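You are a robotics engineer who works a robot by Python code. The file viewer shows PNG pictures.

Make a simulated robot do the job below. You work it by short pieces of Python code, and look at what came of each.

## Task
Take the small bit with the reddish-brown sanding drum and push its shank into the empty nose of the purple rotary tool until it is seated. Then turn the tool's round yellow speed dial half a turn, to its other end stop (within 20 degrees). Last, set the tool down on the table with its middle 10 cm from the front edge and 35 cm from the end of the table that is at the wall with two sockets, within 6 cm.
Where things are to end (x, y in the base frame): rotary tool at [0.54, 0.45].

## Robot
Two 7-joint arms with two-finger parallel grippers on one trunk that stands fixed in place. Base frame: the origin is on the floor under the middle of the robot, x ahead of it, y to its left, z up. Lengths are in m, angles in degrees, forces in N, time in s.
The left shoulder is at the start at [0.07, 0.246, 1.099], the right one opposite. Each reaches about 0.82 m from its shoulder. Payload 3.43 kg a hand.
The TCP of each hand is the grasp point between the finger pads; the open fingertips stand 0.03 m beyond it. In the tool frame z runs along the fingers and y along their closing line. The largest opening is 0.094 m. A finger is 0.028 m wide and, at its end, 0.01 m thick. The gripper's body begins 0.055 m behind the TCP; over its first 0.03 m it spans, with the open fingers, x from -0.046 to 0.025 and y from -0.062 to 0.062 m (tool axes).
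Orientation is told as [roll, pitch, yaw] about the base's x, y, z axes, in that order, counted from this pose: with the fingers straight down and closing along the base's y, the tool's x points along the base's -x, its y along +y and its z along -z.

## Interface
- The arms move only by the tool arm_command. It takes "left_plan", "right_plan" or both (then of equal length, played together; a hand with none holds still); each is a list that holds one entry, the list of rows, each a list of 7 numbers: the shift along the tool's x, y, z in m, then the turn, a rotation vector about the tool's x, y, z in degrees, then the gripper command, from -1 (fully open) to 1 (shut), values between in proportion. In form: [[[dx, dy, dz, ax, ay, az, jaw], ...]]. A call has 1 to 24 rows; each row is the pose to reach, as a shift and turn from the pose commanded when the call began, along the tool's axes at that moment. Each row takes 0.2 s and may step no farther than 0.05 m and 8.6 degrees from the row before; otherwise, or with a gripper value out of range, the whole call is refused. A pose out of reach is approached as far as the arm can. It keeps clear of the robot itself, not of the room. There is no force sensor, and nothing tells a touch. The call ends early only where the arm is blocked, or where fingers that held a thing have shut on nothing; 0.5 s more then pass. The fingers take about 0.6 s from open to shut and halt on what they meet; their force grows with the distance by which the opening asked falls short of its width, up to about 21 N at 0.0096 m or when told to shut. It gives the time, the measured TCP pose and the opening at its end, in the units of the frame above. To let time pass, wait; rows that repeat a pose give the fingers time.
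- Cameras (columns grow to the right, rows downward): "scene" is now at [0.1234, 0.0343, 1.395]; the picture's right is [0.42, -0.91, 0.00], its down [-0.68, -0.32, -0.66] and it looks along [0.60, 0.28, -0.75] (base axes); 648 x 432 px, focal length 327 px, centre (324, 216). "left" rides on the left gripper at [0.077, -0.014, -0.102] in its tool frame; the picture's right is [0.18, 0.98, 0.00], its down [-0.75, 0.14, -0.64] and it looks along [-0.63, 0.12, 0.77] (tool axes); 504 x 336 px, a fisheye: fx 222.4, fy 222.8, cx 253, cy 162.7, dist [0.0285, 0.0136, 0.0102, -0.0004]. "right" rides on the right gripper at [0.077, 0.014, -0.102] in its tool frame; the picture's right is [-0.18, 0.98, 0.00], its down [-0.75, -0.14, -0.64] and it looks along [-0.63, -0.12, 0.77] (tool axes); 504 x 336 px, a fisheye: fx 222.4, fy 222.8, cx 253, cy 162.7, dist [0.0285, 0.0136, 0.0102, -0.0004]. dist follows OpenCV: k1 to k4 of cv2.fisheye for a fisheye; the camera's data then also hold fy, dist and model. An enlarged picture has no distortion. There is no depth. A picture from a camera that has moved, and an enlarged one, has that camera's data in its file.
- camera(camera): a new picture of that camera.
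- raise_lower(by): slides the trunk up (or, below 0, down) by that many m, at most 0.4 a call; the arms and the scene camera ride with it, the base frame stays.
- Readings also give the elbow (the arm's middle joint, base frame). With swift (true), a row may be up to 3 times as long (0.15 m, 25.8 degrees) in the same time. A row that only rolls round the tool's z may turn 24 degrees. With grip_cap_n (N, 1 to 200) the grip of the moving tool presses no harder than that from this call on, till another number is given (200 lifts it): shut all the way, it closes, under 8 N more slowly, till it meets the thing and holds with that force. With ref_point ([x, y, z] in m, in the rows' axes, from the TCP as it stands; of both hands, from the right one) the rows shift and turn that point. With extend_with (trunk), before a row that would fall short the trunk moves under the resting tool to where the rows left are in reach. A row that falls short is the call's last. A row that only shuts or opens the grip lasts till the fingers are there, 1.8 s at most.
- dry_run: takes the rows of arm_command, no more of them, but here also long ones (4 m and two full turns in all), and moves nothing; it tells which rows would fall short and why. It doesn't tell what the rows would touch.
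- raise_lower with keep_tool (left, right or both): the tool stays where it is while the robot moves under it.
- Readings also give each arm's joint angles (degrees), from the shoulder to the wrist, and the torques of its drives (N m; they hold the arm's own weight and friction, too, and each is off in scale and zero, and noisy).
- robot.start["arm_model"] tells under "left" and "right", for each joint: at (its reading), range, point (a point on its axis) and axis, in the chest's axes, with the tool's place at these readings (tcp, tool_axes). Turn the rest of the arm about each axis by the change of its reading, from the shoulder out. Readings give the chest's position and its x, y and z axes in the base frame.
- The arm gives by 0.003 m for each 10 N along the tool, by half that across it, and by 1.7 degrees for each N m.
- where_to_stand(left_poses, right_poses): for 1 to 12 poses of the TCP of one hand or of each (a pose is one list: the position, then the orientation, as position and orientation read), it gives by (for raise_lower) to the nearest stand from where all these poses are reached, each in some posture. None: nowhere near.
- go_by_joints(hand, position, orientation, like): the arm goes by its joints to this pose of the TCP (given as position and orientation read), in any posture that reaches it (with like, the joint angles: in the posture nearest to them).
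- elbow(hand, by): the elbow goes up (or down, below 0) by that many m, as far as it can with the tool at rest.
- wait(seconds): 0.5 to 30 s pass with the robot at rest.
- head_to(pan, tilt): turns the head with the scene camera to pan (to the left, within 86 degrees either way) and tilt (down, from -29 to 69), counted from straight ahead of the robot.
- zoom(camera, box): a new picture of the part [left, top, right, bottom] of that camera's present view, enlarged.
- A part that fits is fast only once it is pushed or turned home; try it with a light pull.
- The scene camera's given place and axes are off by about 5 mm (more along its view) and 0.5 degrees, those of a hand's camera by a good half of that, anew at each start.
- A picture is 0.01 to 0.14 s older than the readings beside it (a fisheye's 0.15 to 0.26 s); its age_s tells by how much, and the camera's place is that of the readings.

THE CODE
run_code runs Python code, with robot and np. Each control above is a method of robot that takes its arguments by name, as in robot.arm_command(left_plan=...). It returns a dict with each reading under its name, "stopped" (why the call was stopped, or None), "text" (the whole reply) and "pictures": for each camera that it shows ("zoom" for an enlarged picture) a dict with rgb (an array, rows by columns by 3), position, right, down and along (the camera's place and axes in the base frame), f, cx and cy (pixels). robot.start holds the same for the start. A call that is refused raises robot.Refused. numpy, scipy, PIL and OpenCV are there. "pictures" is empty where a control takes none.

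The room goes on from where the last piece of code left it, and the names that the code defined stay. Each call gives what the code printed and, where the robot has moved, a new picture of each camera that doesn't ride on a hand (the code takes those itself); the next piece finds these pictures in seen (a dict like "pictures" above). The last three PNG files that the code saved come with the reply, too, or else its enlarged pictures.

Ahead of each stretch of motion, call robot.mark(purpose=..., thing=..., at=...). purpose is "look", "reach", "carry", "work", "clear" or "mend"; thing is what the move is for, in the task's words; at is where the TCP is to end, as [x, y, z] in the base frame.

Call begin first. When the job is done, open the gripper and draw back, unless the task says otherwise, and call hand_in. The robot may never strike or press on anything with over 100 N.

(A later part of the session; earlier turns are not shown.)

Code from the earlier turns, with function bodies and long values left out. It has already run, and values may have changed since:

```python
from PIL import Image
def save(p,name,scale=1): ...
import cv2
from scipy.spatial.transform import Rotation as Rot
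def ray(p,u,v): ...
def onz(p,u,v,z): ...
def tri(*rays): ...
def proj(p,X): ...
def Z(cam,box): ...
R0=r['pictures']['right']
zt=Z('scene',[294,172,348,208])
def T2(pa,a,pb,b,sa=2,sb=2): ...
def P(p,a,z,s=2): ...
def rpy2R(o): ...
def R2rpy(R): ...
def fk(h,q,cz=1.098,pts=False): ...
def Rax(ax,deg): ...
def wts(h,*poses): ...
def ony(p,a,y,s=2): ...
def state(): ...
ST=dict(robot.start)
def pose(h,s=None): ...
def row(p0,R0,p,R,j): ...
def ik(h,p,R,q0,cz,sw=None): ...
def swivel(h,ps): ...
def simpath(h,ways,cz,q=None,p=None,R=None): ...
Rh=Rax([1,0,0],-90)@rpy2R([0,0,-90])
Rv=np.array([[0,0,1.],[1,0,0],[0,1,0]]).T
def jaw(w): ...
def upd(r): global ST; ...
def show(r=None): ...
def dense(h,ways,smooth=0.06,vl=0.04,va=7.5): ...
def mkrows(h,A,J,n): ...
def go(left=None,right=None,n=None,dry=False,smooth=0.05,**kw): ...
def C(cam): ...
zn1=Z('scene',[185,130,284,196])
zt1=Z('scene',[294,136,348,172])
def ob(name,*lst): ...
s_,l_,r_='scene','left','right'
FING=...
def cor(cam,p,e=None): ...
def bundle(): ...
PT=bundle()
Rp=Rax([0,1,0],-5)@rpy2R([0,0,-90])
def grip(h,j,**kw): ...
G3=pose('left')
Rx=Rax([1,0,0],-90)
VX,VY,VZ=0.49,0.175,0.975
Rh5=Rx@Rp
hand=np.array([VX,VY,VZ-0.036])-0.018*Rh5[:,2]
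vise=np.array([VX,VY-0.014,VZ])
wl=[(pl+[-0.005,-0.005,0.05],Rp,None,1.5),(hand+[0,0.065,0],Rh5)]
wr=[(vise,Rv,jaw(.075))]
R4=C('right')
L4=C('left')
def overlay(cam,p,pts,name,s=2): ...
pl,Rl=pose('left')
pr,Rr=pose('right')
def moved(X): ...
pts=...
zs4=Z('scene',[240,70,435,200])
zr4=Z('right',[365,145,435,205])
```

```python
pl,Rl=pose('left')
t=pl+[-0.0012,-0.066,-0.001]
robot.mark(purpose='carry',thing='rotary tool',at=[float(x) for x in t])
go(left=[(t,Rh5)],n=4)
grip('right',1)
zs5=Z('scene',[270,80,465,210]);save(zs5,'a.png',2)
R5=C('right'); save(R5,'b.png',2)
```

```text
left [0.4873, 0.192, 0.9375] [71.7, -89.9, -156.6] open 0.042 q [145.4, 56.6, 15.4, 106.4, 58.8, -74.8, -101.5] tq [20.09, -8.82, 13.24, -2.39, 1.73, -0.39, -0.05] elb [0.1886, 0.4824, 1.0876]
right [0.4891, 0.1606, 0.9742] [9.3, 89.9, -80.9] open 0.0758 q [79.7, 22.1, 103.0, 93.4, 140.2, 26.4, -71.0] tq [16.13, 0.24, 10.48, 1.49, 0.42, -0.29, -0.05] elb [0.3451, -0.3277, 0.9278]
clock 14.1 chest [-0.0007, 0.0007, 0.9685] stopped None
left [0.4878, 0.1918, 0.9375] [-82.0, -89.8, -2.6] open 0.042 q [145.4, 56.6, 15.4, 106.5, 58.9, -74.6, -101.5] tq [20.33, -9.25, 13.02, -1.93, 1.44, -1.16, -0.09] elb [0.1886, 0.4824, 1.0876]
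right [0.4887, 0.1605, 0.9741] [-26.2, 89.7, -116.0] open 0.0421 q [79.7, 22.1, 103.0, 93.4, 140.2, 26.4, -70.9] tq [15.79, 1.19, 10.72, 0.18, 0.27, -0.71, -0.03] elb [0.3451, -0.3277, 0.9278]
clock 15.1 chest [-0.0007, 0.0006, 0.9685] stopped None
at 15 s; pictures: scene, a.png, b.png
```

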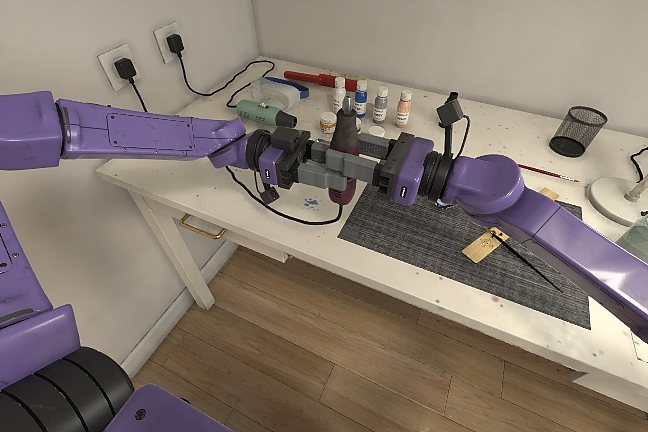

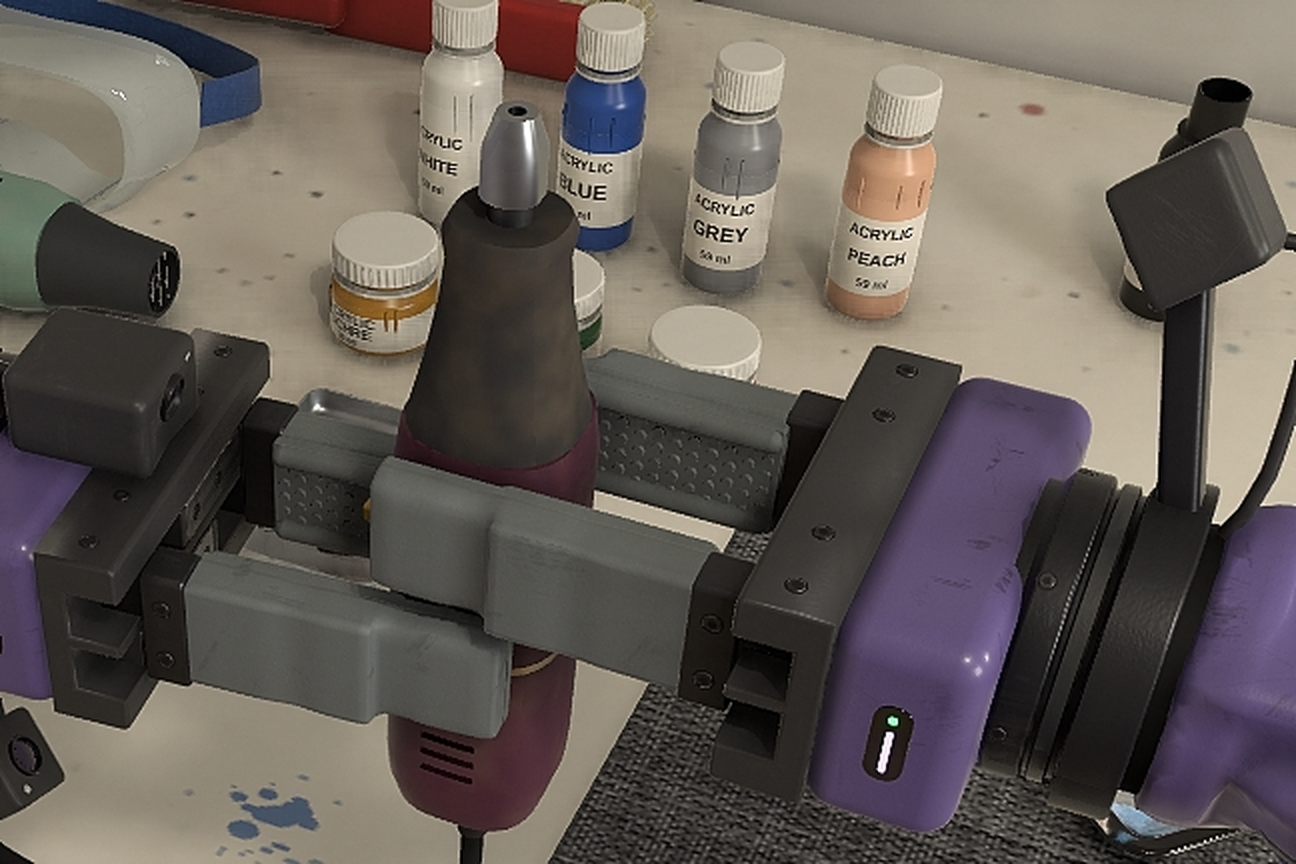

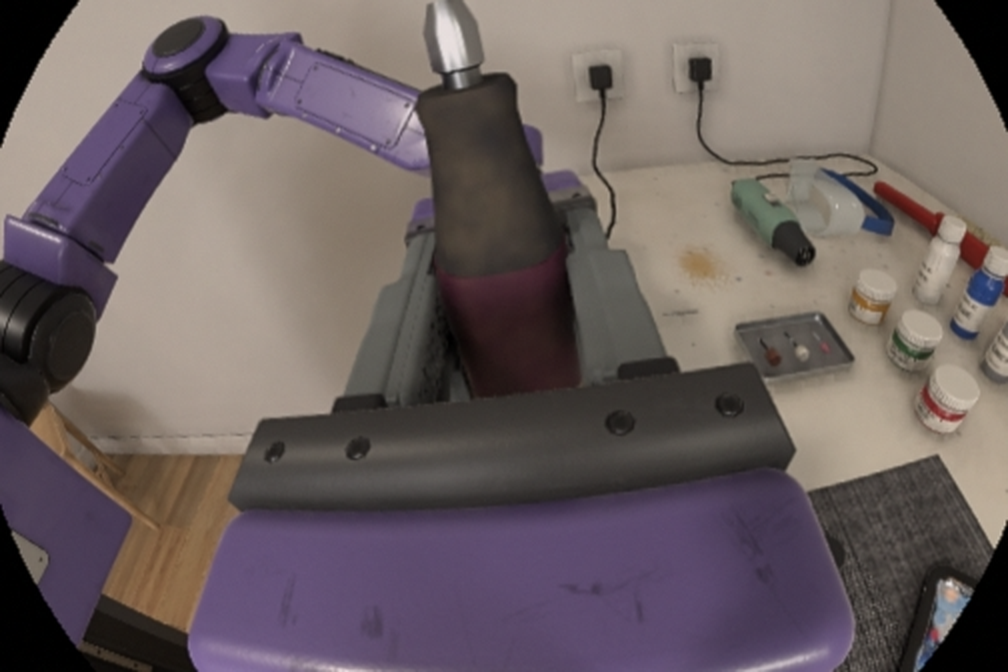

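```python
ob('drumface',(s_,zt,(701,642)),(r_,zr4,(271,546)))
ob('pinktip',(s_,zt,(918,340)),(r_,zr4,(646,517)))
ob('whiteface',(s_,zt,(813,484)),(r_,zr4,(457,529)))
ob('shanktip',(s_,zt,(395,582)),(r_,zr4,(156,424)))
ob('t_a',(s_,zt,(193,287)),(r_,zr4,(246,261)))
ob('t_b',(s_,zt,(420,38)),(r_,zr4,(536,236)))
ob('t_blue',(s_,zn1,(1227,208)),(r_,zr4,(41,129)))
FING+=[(r_,R0,pose('right',robot.start),sx,sy,np.array(a)/2-.25) for sx,sy,a in [(1,-1,(371,249)),(1,1,(642,202)),(-1,-1,(393,303)),(-1,1,(641,268))]]
FING+=[(s_,zs4,(pr,Rr),sx,.0379/.047,np.array(a)/2-.25) for sx,a in [(1,(695,378)),(-1,(693,478))]]
PT=bundle();print(PT)
q=cor(s_,zt);tz=PT['t_a'][2]
for n,a,z in [('rim near L',(240,645),.01),('rim near R',(690,803),.01),('rim right near',(800,770),.01),('rim left near',(205,590),.01),('base near L',(240,700),0),('base near R',(690,858),0)]: print(n,P(q,a,tz+z))
save(zt1,'a.png',2)
```

```text
rms 0.5242989836247202 max 1.7059696581909105 {'scene': array([ 0.0021,  0.0043, -0.0032,  0.0119, -0.0048, -0.0054]), 'left': array([ 0.0008, -0.0005, -0.0008, -0.0034, -0.0027, -0.0022]), 'right': array([-0.0006,  0.0003, -0.003 , -0.0026,  0.0025, -0.0048])} [0.7509 0.0132 0.0274] [0.0005 0.0002 0.0007]
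{'I': array([0.5905, 0.5109, 0.793 ]), 'burr': array([0.6133, 0.4005, 0.7507]), 'drumface': array([0.6958, 0.3058, 0.7638]), 'nose': array([0.5917, 0.4274, 0.7706]), 'pinktip': array([0.7573, 0.3063, 0.7594]), 'ptr': array([0.5907, 0.5765, 0.8023]), 'shanktip': array([0.6964, 0.3455, 0.756 ]), 't_a': array([0.7365, 0.3936, 0.7509]), 't_b': array([0.7899, 0.3896, 0.7509]), 't_blue': array([0.7179, 0.4465, 0.7509]), 't_orange': array([0.6591, 0.4393, 0.7509]), 't_s1': array([0.4776, 0.5154, 0.7508]), 't_s2': array([0.5146, 0.4947, 0.7508]), 't_spot': array([0.6387, 0.4395, 0.7508]), 't_spot2': array([0.6775, 0.5105, 0.7509]), 't_spot3': array([0.6727, 0.5568, 0.7509]), 't_spot4': array([0.6598, 0.5384, 0.7509]), 'whiteface': array([0.7259, 0.3056, 0.7628])}
rim near L [0.6749 0.3543 0.7609]
rim near R [0.6742 0.2968 0.7609]
rim right near [0.6842 0.2878 0.7609]
rim left near [0.6812 0.3621 0.7609]
base near L [0.6757 0.3552 0.7509]
base near R [0.6751 0.2972 0.7509]
at 15 s; pictures: a.png
```

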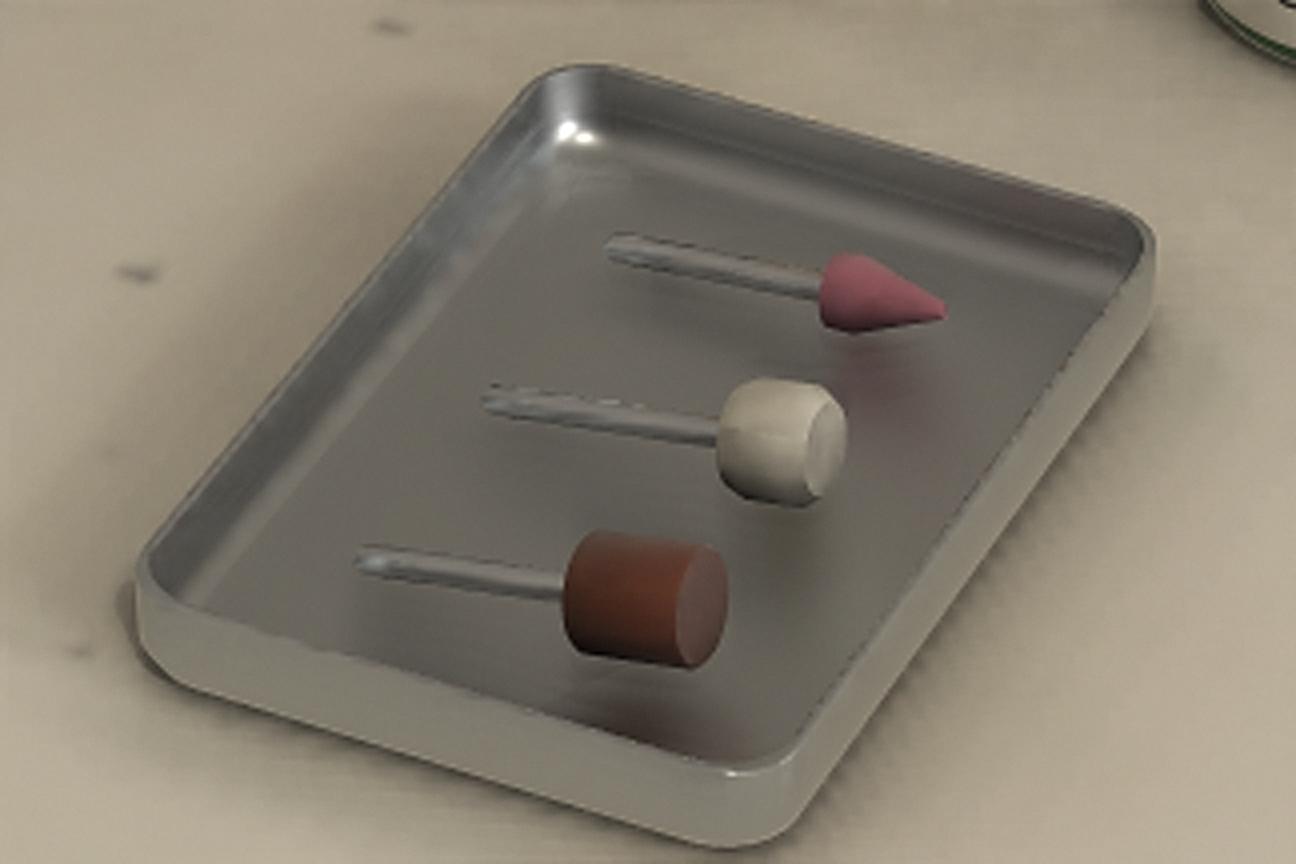

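```python
pl,Rl=pose('left')
drum=np.array([0.6968,0.310,0.762])
gb=drum-0.024*Rp[:,2]
preb=gb-0.028*Rp[:,2]
back=pl-0.07*Rl[:,2]
wl=[(back,Rl,jaw(.066),1.2),(preb+[-0.03,0,0.03],Rax([1,0,0],-8)@Rp,jaw(.018)),(preb,Rp,jaw(.018),1.3)]
go(left=wl,dry=True)
robot.mark(purpose='clear',thing='rotary tool',at=[float(x) for x in back])
grip('left',jaw(.066))
if ST['right_opening']>0.038:
    robot.mark(purpose='reach',thing='bit with the sanding drum',at=[float(x) for x in gb])
    go(left=wl)
L6=C('left'); save(L6,'a.png',2)
zl6=Z('left',[205,50,315,160]); save(zl6,'b.png',2)
zs6=Z('scene',[285,122,357,170]);save(zs6,'c.png',2)
zr6=Z('right',[360,135,430,205]);G6=pose('left');O6=ST['left_opening']
```

```text
16 every row is in reach
left [0.486, 0.1911, 0.938] [-93.7, -89.9, 9.0] open 0.0664 q [145.7, 56.7, 15.2, 106.8, 58.8, -74.4, -101.5] tq [17.22, -8.45, 10.45, -3.01, 0.8, -0.37, -0.08] elb [0.1844, 0.4824, 1.0881]
right [0.4907, 0.16, 0.9736] [-3.5, 89.8, -93.6] open 0.0418 q [79.4, 22.1, 103.1, 93.3, 140.1, 26.4, -71.2] tq [18.53, -0.61, 12.89, 1.98, 0.75, -0.43, 0.1] elb [0.3447, -0.3305, 0.9216]
clock 15.9 chest [-0.0007, 0.0006, 0.9685] stopped None
left [0.6947, 0.3093, 0.8165] [4.8, 0.0, -90.4] open 0.0184 q [113.1, 6.2, -0.5, 36.3, 23.2, -85.2, -71.2] tq [29.47, -0.02, 0.38, -8.36, 0.0, -0.11, -0.1] elb [0.3482, 0.2767, 1.0565]
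right [0.49, 0.1614, 0.9738] [47.5, 90.0, -42.7] open 0.0418 q [79.5, 22.1, 103.2, 93.4, 140.1, 26.2, -71.0] tq [18.07, 0.07, 12.92, 1.93, 0.76, -0.46, 0.01] elb [0.3447, -0.3305, 0.9216]
clock 20.7 chest [0.0011, 0.0003, 0.968] stopped None
at 21 s; pictures: scene, a.png, b.png, c.png
```

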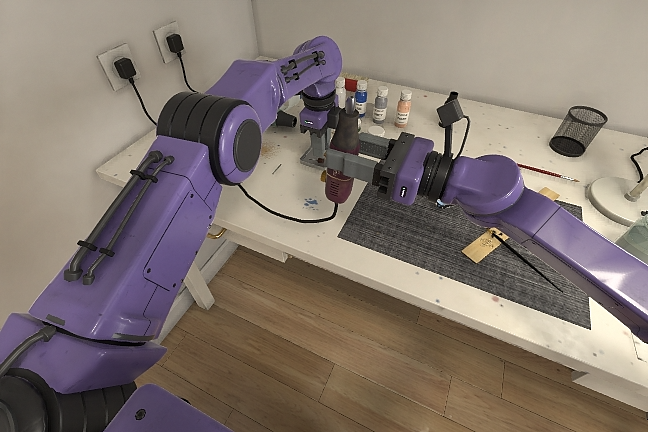

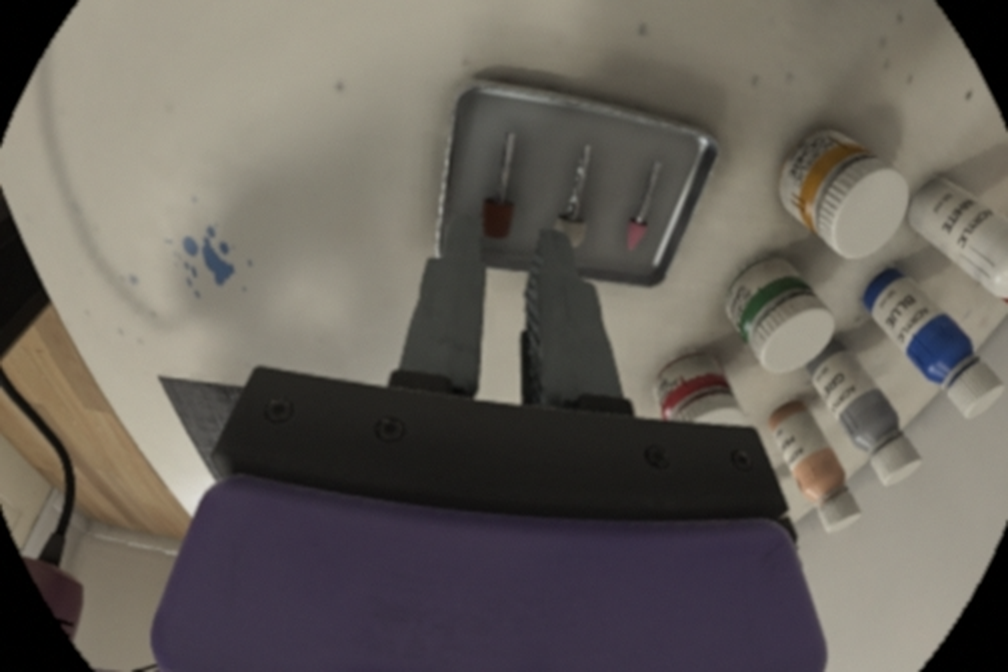

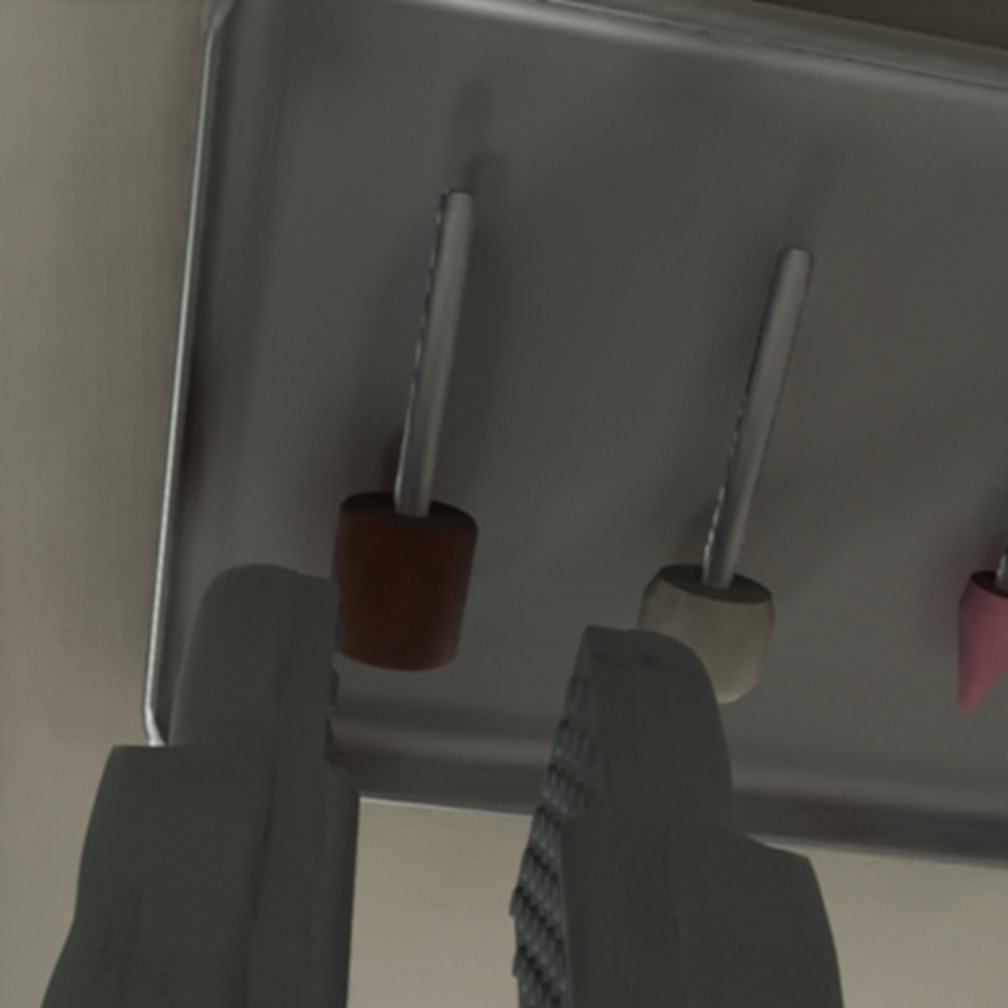

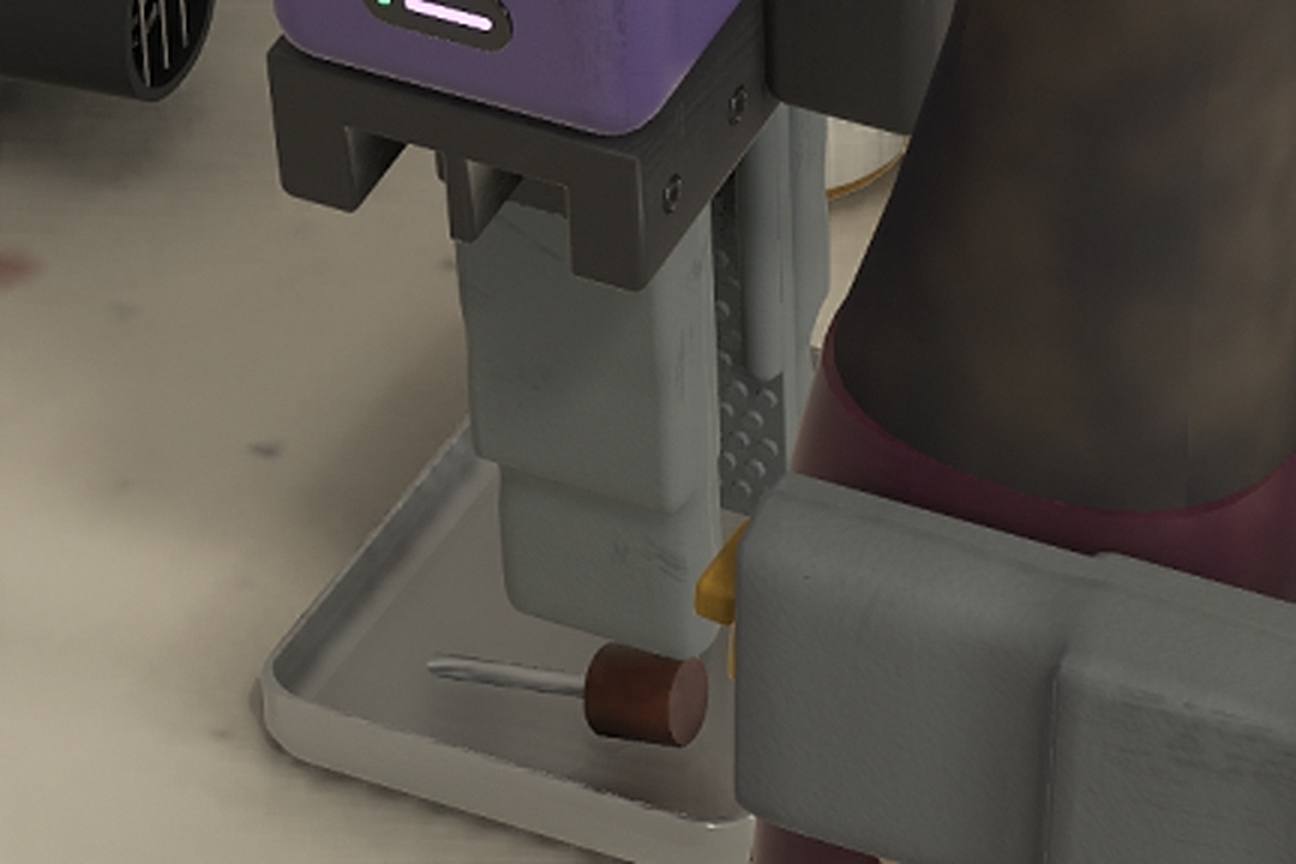

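```python
ob('shanktip',(l_,zl6,(457,193)),(s_,zt1,(360,560)),(s_,zs6,(430,664)))
ob('drumface',(s_,zt1,(701,606)),(s_,zs6,(688,701)))
ob('pinktip',(l_,zl6,(967,711)),(s_,zt1,(946,311)))
ob('t_a',(s_,zt1,(139,272)),(s_,zs6,(264,449)),(l_,L6,(643,29)))
FING+=[(l_,zl6,G6,1,sy*O6/2/.047,np.array(a)/2-.25) for sy,a in [(-1,(338,581)),(1,(587,626))]]
PT=bundle();print({k:PT[k] for k in ('shanktip','drumface','pinktip','whiteface','t_a')})
q=cor(l_,zl6)
for n,a,z in [('rim in',(172,560),.761),('rim in2',(160,700),.761),('floor edge',(215,520),.754),('drum back',(408,512),.7605),('drumL',(340,508),.7605),('drumR',(478,527),.7605),('whiteL',(640,612),.761),('wall right top',(440,806),.761),('wall right bottom',(440,745),.754),('shankL',(415,370),.758),('shankR',(449,376),.758)]: print(n,P(q,a,z))
for a in [(338,581),(587,626),(185,640),(728,730)]:
    o,d=ray(q,*(np.array(a)/2-.25));o=G6[1].T@(o-G6[0]);d=G6[1].T@d;print(a,o+d*(0.0132-o[0])/d[0])
save(zr6,'a.png',2)
```

```text
rms 0.9748008668835487 max 5.668197687959832 {'scene': array([-0.0002,  0.0024, -0.0029,  0.0097, -0.0021, -0.0017]), 'left': array([ 0.0022,  0.0009, -0.0001, -0.0018, -0.007 ,  0.0011]), 'right': array([-0.0007,  0.0004, -0.0033, -0.0021,  0.0019, -0.0026])} [0.7515 0.0141 0.0278] [0.0004 0.0002 0.0006]
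{'shanktip': array([0.6955, 0.3445, 0.7561]), 'drumface': array([0.6951, 0.3049, 0.7636]), 'pinktip': array([0.7554, 0.3045, 0.7603]), 'whiteface': array([0.7251, 0.3048, 0.763 ]), 't_a': array([0.7353, 0.3919, 0.7515])}
rim in [0.6746 0.3109 0.761 ]
rim in2 [0.6746 0.2962 0.761 ]
floor edge [0.6783 0.312  0.754 ]
drum back [0.6952 0.3182 0.7605]
drumL [0.6891 0.3177 0.7605]
drumR [0.7018 0.3176 0.7605]
whiteL [0.7187 0.3115 0.761 ]
wall right top [0.7036 0.2874 0.761 ]
wall right bottom [0.7037 0.2904 0.754 ]
shankL [0.694  0.3302 0.758 ]
shankR [0.6971 0.3301 0.758 ]
(338, 581) [ 0.0132 -0.0102  0.0313]
(587, 626) [0.0132 0.0099 0.0308]
(185, 640) [ 0.0132 -0.0207  0.018 ]
(728, 730) [0.0132 0.0199 0.0179]
at 21 s; pictures: a.png
```

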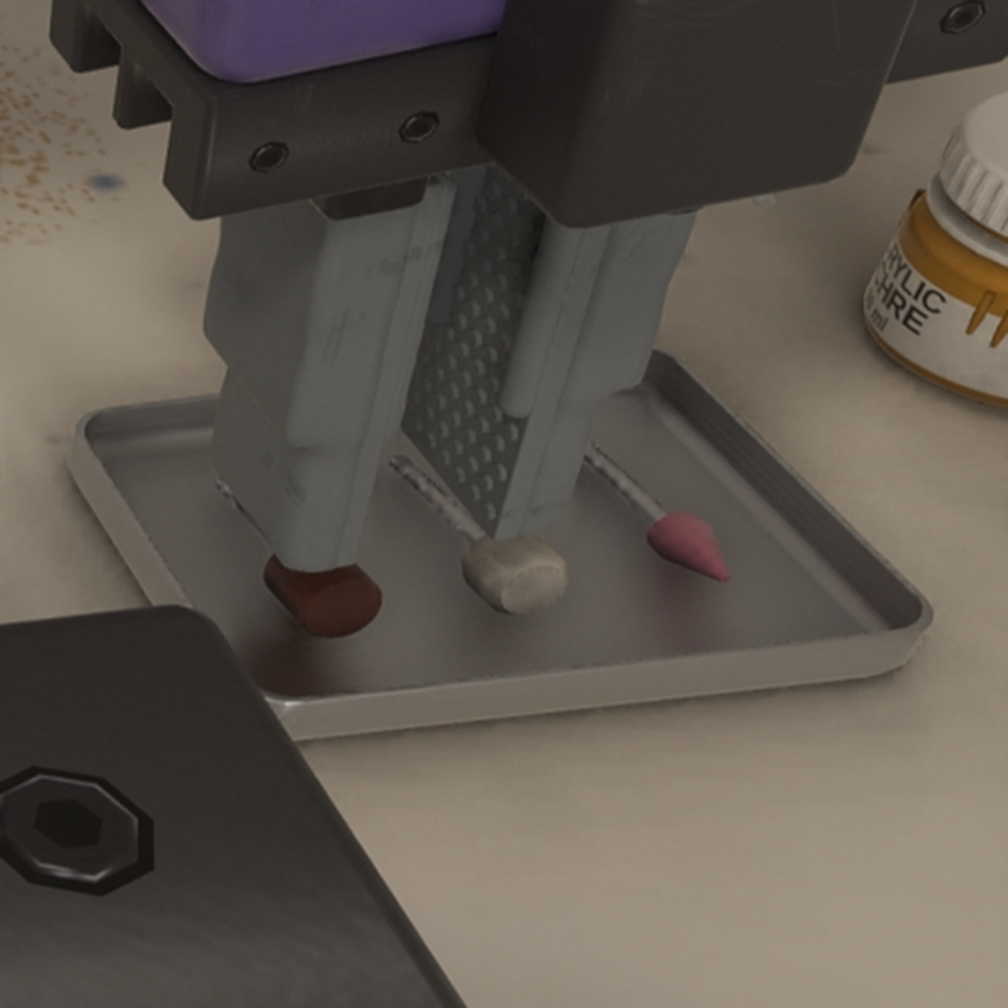

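```python
FING[:]=[(c,p,g_,sx,sy+np.sign(sy)*.0008/.047,a) for c,p,g_,sx,sy,a in FING]
PT=bundle();print({k:PT[k] for k in ('shanktip','drumface','t_a')})
drum=np.array([0.6966,0.3095,0.7622]);gb=drum-0.025*Rp[:,2]
robot.mark(purpose='reach',thing='bit with the sanding drum',at=[float(x) for x in gb])
go(left=[(gb-0.016*Rp[:,2]+[0.0008,0,0],Rp),(gb,Rp)],n=4)
print(gb)
zl7=Z('left',[205,50,315,160]); save(zl7,'a.png',2)
zr7=Z('right',[360,135,430,205]); save(zr7,'b.png',2)
zs7=Z('scene',[285,122,357,170]);save(zs7,'c.png',2)
```

```text
rms 0.9220362537118724 max 5.593243302451772 {'scene': array([-0.0009,  0.0018, -0.0031,  0.0093, -0.0016, -0.0021]), 'left': array([ 0.0022,  0.0007, -0.0015, -0.0019, -0.0065,  0.0013]), 'right': array([-0.001 ,  0.    , -0.0042, -0.0021,  0.0015, -0.0021])} [0.7515 0.0142 0.0287] [0.0004 0.0002 0.0006]
{'shanktip': array([0.6957, 0.3451, 0.756 ]), 'drumface': array([0.6955, 0.3054, 0.7634]), 't_a': array([0.7357, 0.3926, 0.7514])}
left [0.694, 0.3111, 0.7852] [4.9, -0.1, -90.0] open 0.0184 q [110.5, 6.2, -0.7, 36.6, 22.3, -81.5, -72.4] tq [29.89, 0.2, 0.54, -8.24, 0.06, -0.12, -0.04] elb [0.3493, 0.2787, 1.0415]
right [0.49, 0.1613, 0.9739] [55.6, 89.9, -34.3] open 0.0418 q [79.5, 22.1, 103.2, 93.4, 140.1, 26.2, -71.0] tq [18.08, 0.11, 12.98, 1.92, 0.73, -0.44, 0.05] elb [0.3447, -0.3305, 0.9216]
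clock 21.8 chest [0.0011, 0.0002, 0.968] stopped None
[0.6944 0.3095 0.7871]
at 22 s; pictures: scene, a.png, b.png, c.png
```

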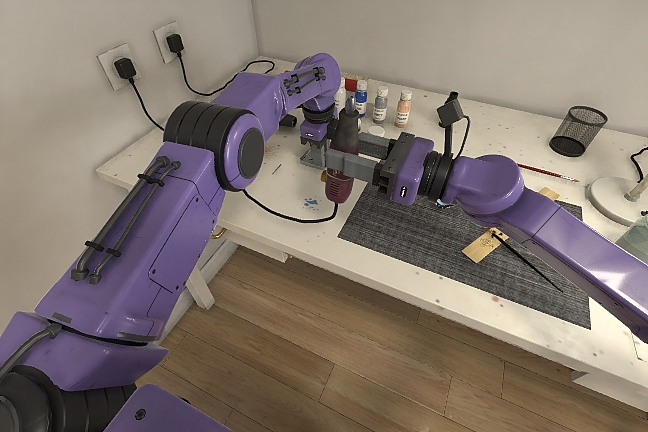

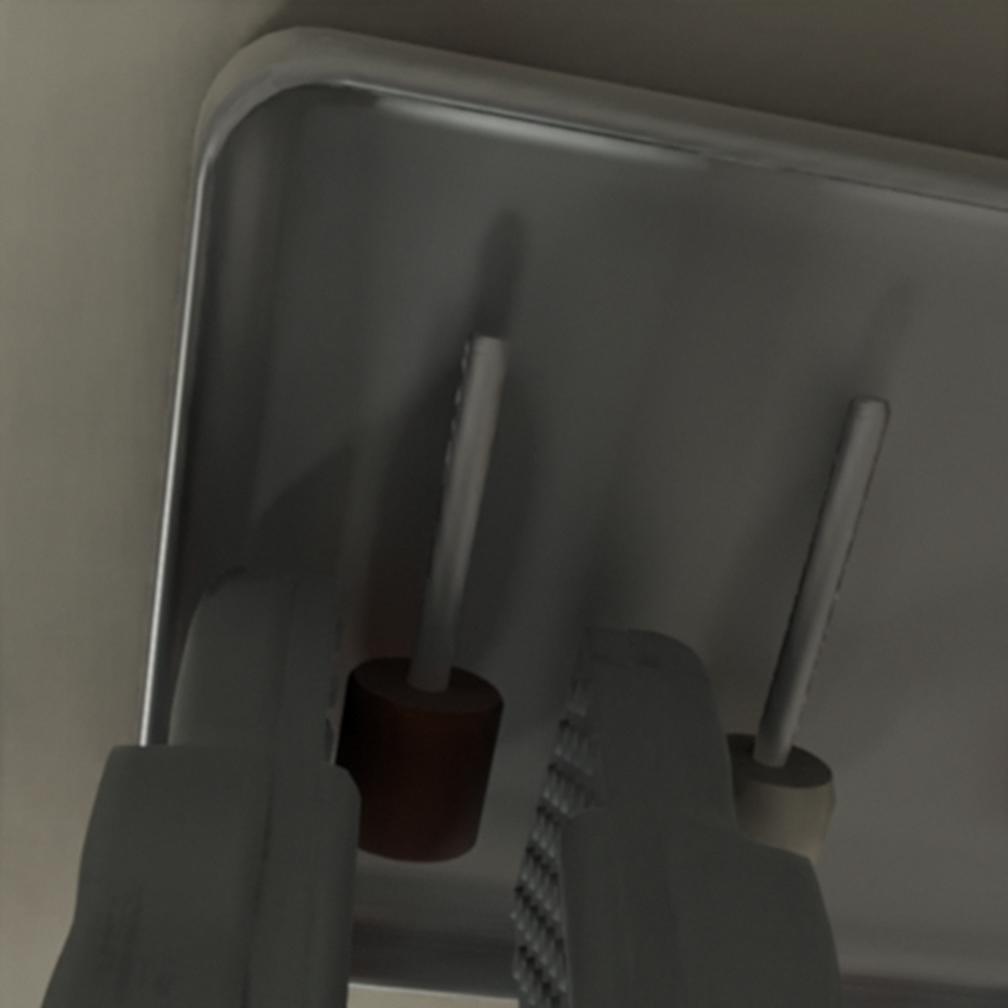

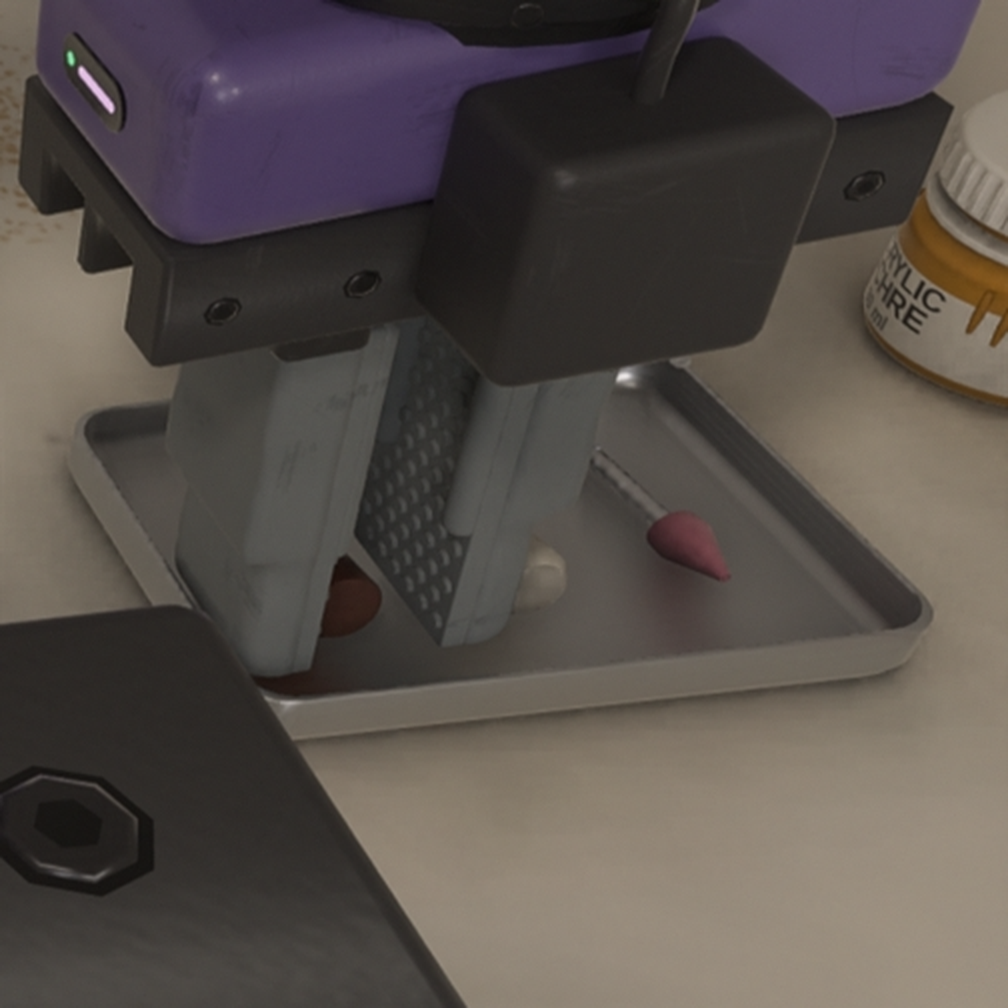

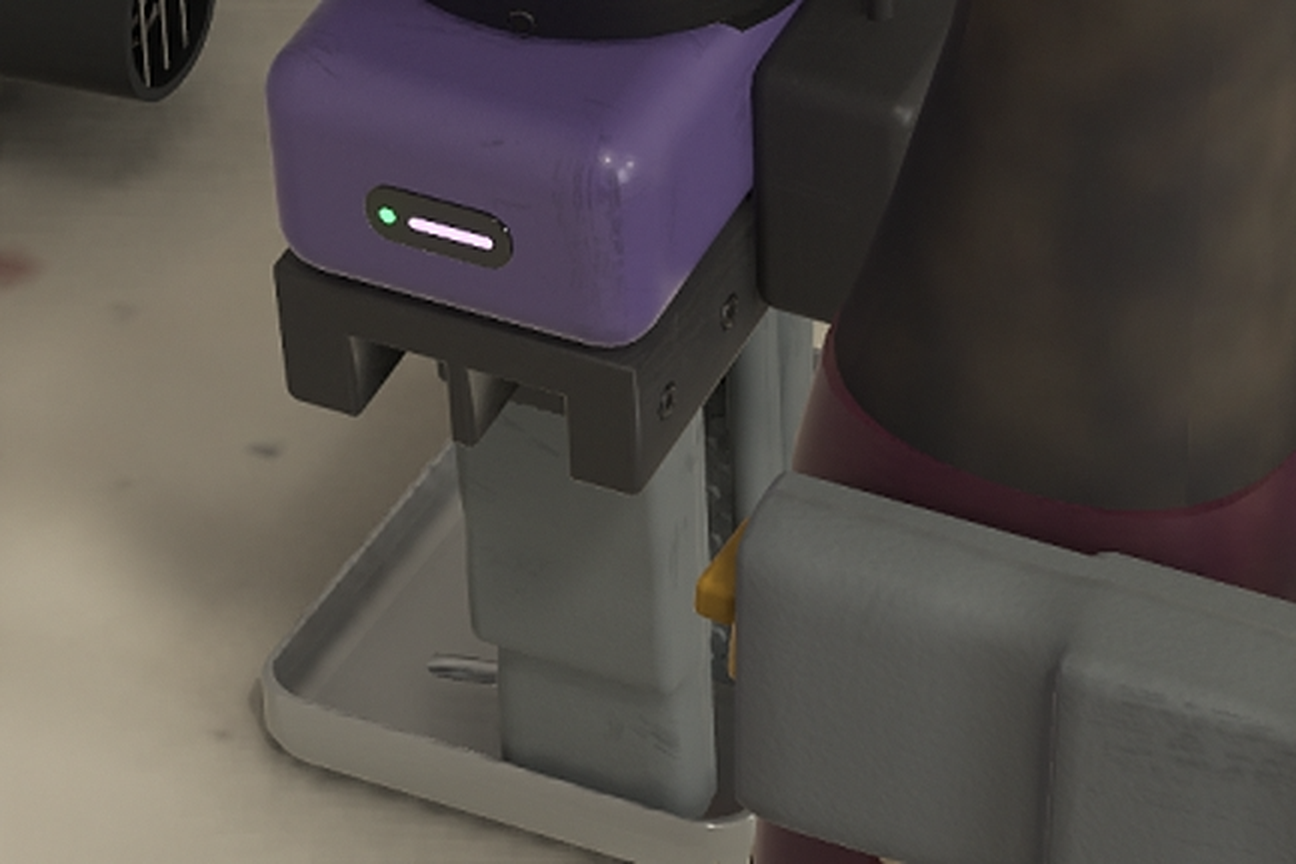

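```python
grip('left',1)
zl8=Z('left',[205,50,315,160]); save(zl8,'a.png',2);G8=pose('left')
zs8b=Z('scene',[285,122,357,170])
zr8=Z('right',[175,0,315,140]); save(zr8,'b.png',2)
zs8=Z('scene',[255,90,435,210]);save(zs8,'c.png',2)
```

```text
left [0.694, 0.3107, 0.7852] [5.3, 0.1, -89.8] open 0.0109 q [111.3, 6.1, -1.0, 38.3, 21.8, -79.9, -72.9] tq [30.2, -1.35, 0.1, -7.67, 0.02, 0.05, -0.08] elb [0.3477, 0.2781, 1.0438]
right [0.4899, 0.1614, 0.9738] [53.7, 89.9, -36.3] open 0.0418 q [79.5, 22.1, 103.1, 93.4, 140.1, 26.2, -71.0] tq [18.1, -0.09, 13.18, 1.75, 0.76, -0.42, 0.02] elb [0.3447, -0.3305, 0.9216]
clock 22.4 chest [0.001, 0.0002, 0.9681] stopped None
at 22 s; pictures: scene, a.png, b.png, c.png
```

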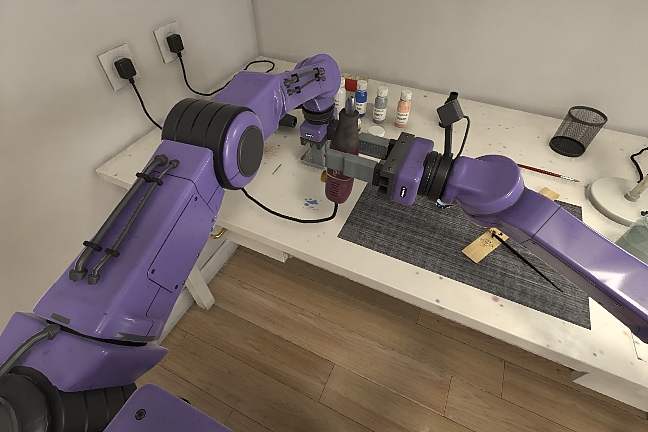

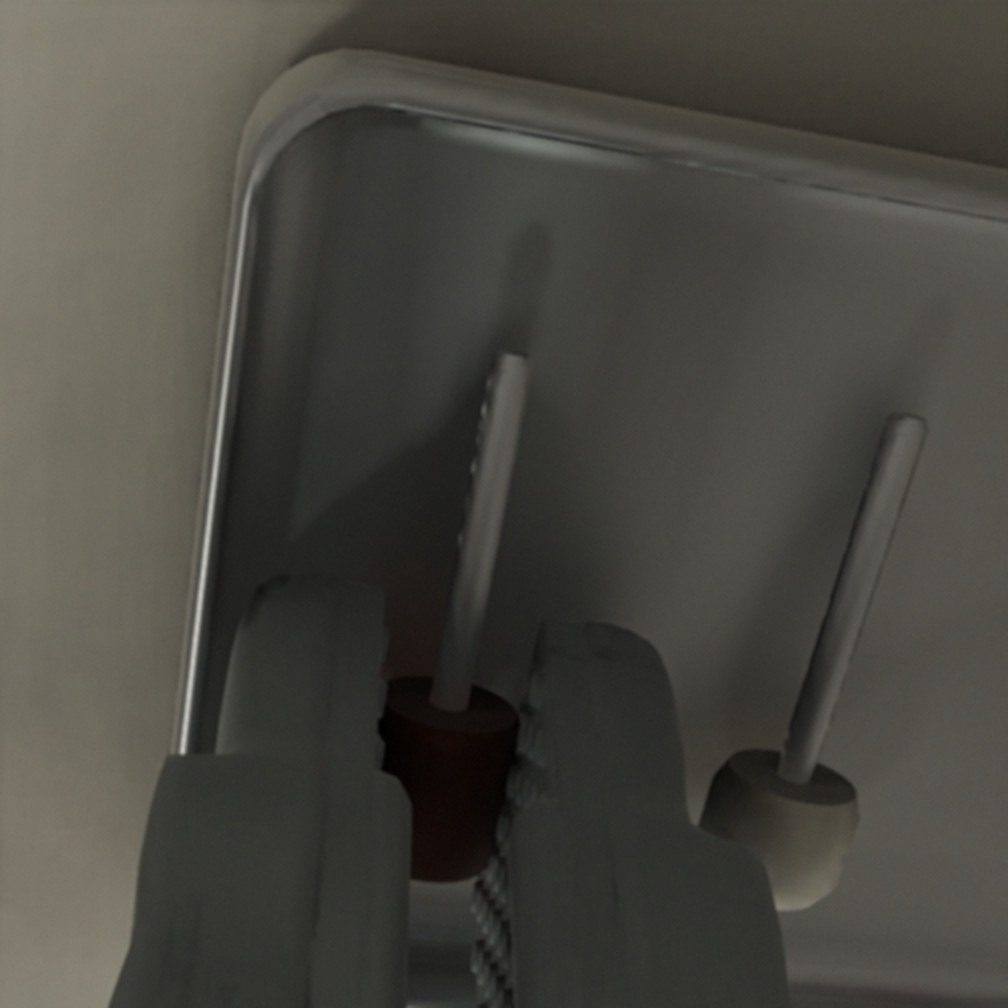

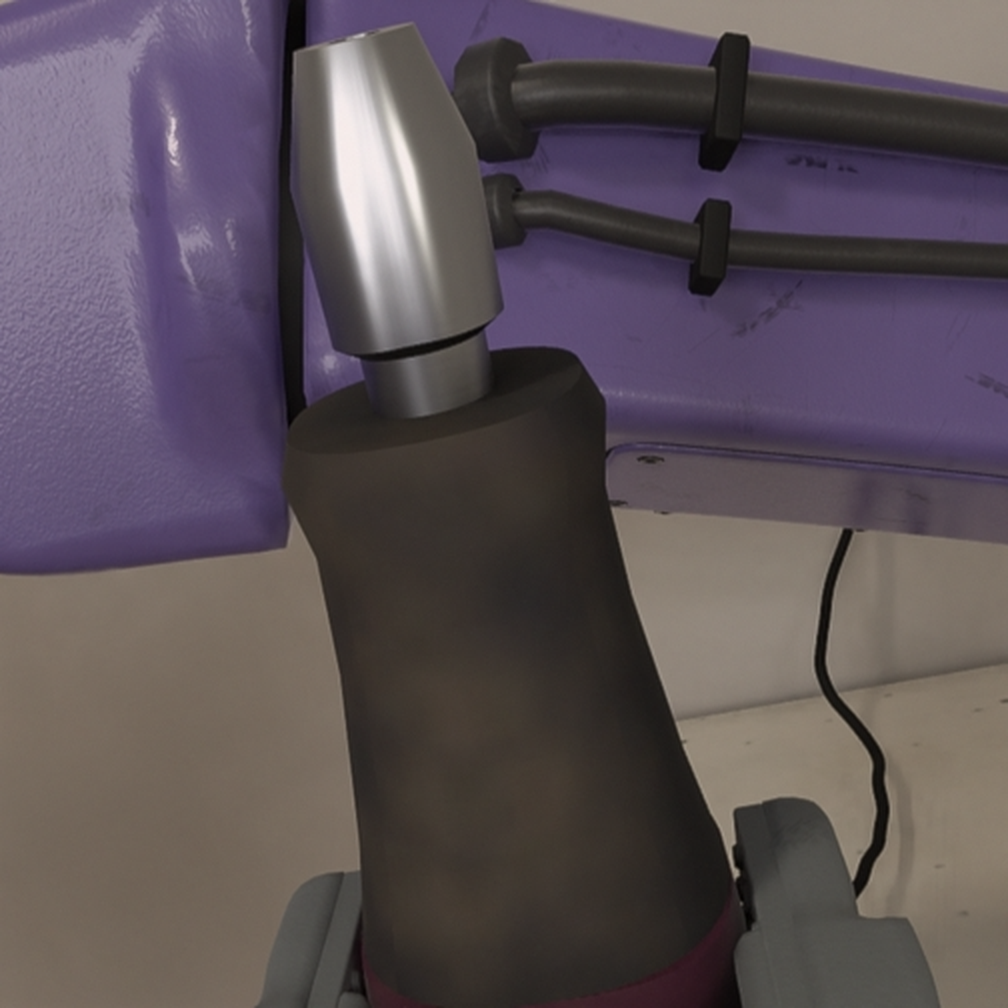

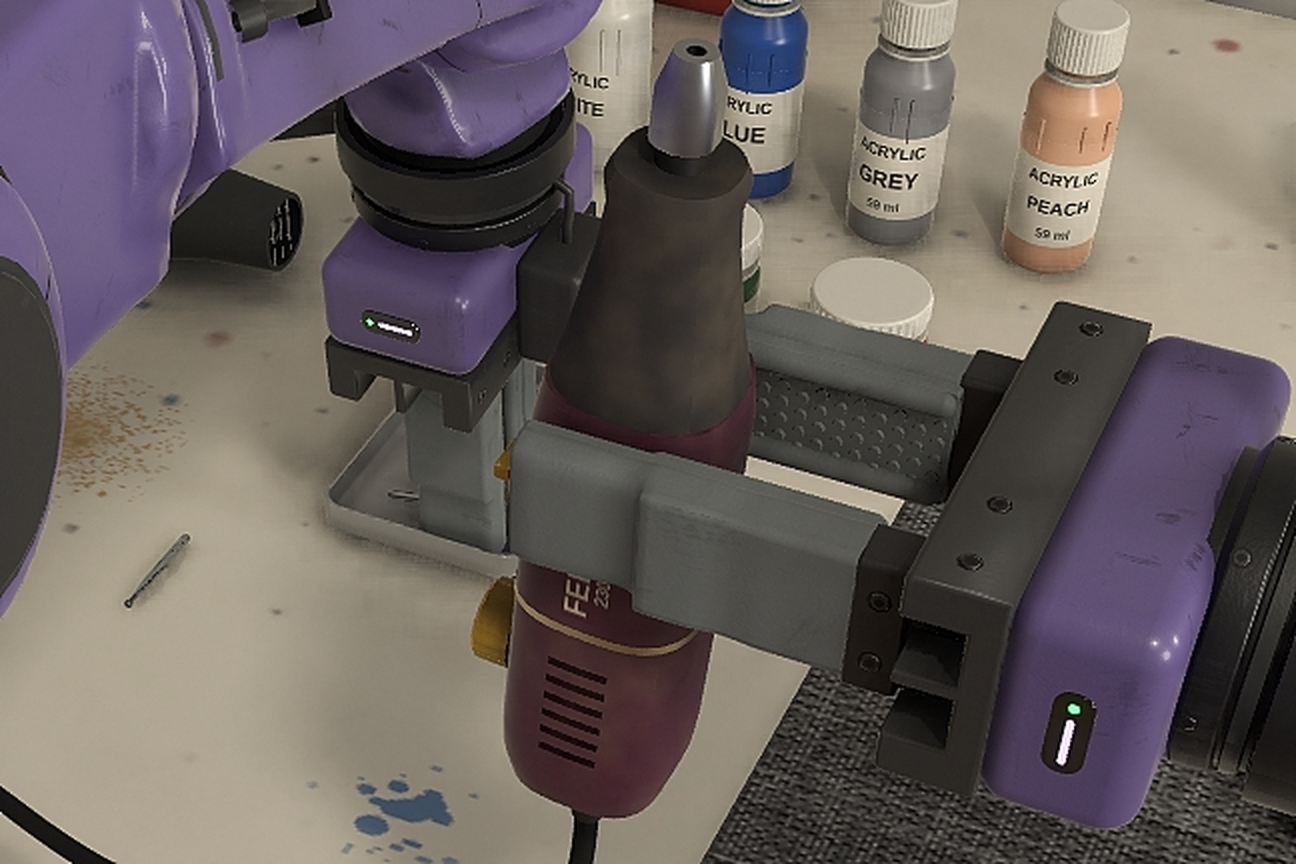

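```python
def RY(cam,p,a,s=2): return ray(cor(cam,p),(a[0]+.5)/s-.5,(a[1]+.5)/s-.5)
def onx(r,x): o,d=r;return o+d*(x-o[0])/d[0]
nose,e=tri(RY(s_,zs8,(697,51)),RY(r_,zr8,(355,38)));print('nose',nose,e)
print('cone top',tri(RY(s_,zs8,(680,163)),RY(r_,zr8,(436,400))))
for n,a in [('nose',(697,51)),('cone',(679,175)),('front',(650,378)),('low',(605,712)),('cord',(585,815))]: print(n,onx(RY(s_,zs8,a),nose[0]))
for n,a in [('nose',(518,111)),('cord',(472,830))]: print('before',n,onx(RY(s_,zs5,a),nose[0]))
def intool(r,G,y=0.):
    o,d=r;o=G[1].T@(o-G[0]);d=G[1].T@d;return o,d
for n in ('shanktip','drumface'): print(n,G8[1].T@(PT[n]-G8[0]))
for a,z in [((512,358),.0292),((452,703),.024)]:
    o,d=intool(RY(l_,zl8,a),G8);print(o+d*(z-o[2])/d[2])
try:
    t=Z('right',[200,0,260,30]);save(t,'a.png',2)
except Exception as ex: print(ex)
```

```text
nose [0.4912 0.1683 1.0586] [0.0011, 0.0011]
cone top (array([0.4911, 0.1703, 1.0364]), [0.0012, 0.0012])
nose [0.4912 0.1685 1.0573]
cone [0.4912 0.1704 1.0325]
front [0.4912 0.1738 0.9865]
low [0.4912 0.1801 0.8927]
cord [0.4912 0.1841 0.8571]
before nose [0.4912 0.1737 1.0575]
before cord [0.4912 0.1749 0.8577]
shanktip [ 0.0343 -0.0009  0.0293]
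drumface [-0.0053 -0.0005  0.0218]
[0.0322 0.0015 0.0292]
[0.0063 0.0018 0.024 ]
at 22 s; pictures: a.png
```

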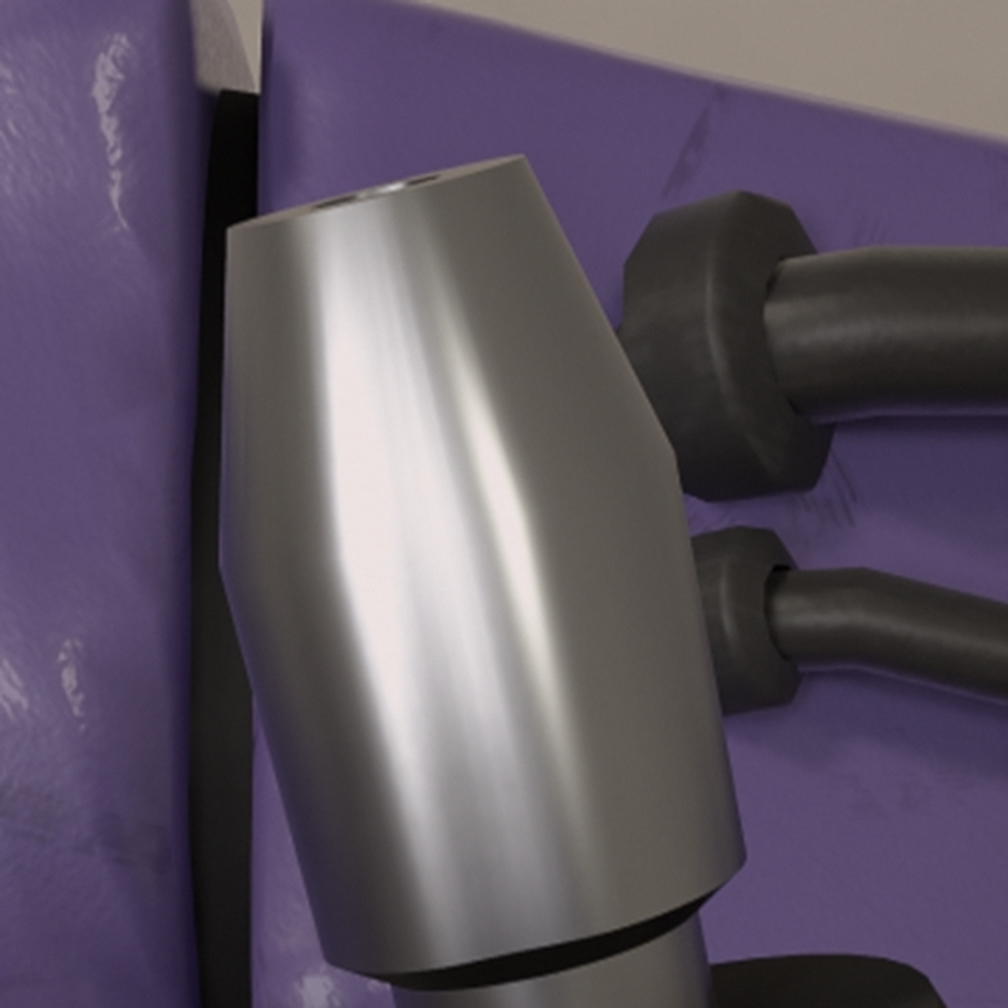

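```python
def unit(v): v=np.array(v,float);return v/np.linalg.norm(v)
def align(a,b):
    a,b=unit(a),unit(b);c=np.cross(a,b);return Rot.from_rotvec(unit(c)*np.arctan2(np.linalg.norm(c),a@b)).as_matrix()
u=unit([0,-0.074,0.997]); b=unit([0.982,-0.005,0.186]); tipT=np.array([0.0335,0.0,0.029])
nose=np.array([0.4905,0.1683,1.0586])
Rb=Rax([0,0,1],8)@Rh; Ri=align(Rb@b,-u)@Rb
hov=nose+0.009*u-Ri@tipT
pl,Rl=pose('left')
wl=[(pl-0.04*Rl[:,2],Rl,None,2.2),(hov+[0.005,0.025,0.02],Ri),(hov,Ri,None,2.0)]
go(left=wl,dry=True)
robot.mark(purpose='carry',thing='bit with the sanding drum',at=[float(x) for x in hov])
go(left=wl,n=18,smooth=0.04)
print(hov)
zl9=Z('left',[205,30,315,140]); save(zl9,'a.png',2);G9=pose('left')
zr9=Z('right',[175,0,275,20]); save(zr9,'b.png',2)
zs9=Z('scene',[300,55,405,125]);save(zs9,'c.png',2)
```

```text
15 every row is in reach
left [0.4881, 0.1874, 1.1081] [3.7, -75.0, -85.6] open 0.0108 q [169.7, 46.3, 16.1, 99.1, 49.2, -74.9, -68.0] tq [16.03, -10.14, 8.87, -5.54, 0.91, 0.22, -0.08] elb [0.1378, 0.4486, 1.1641]
right [0.49, 0.1615, 0.9738] [39.0, 89.9, -51.0] open 0.0418 q [79.4, 22.1, 103.2, 93.4, 140.1, 26.2, -71.1] tq [18.1, -0.39, 12.94, 1.97, 0.73, -0.4, 0.04] elb [0.3447, -0.3305, 0.9216]
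clock 26.5 chest [0.0006, -0.001, 0.9684] stopped None
[0.4872 0.1868 1.1074]
at 27 s; pictures: scene, a.png, b.png, c.png
```

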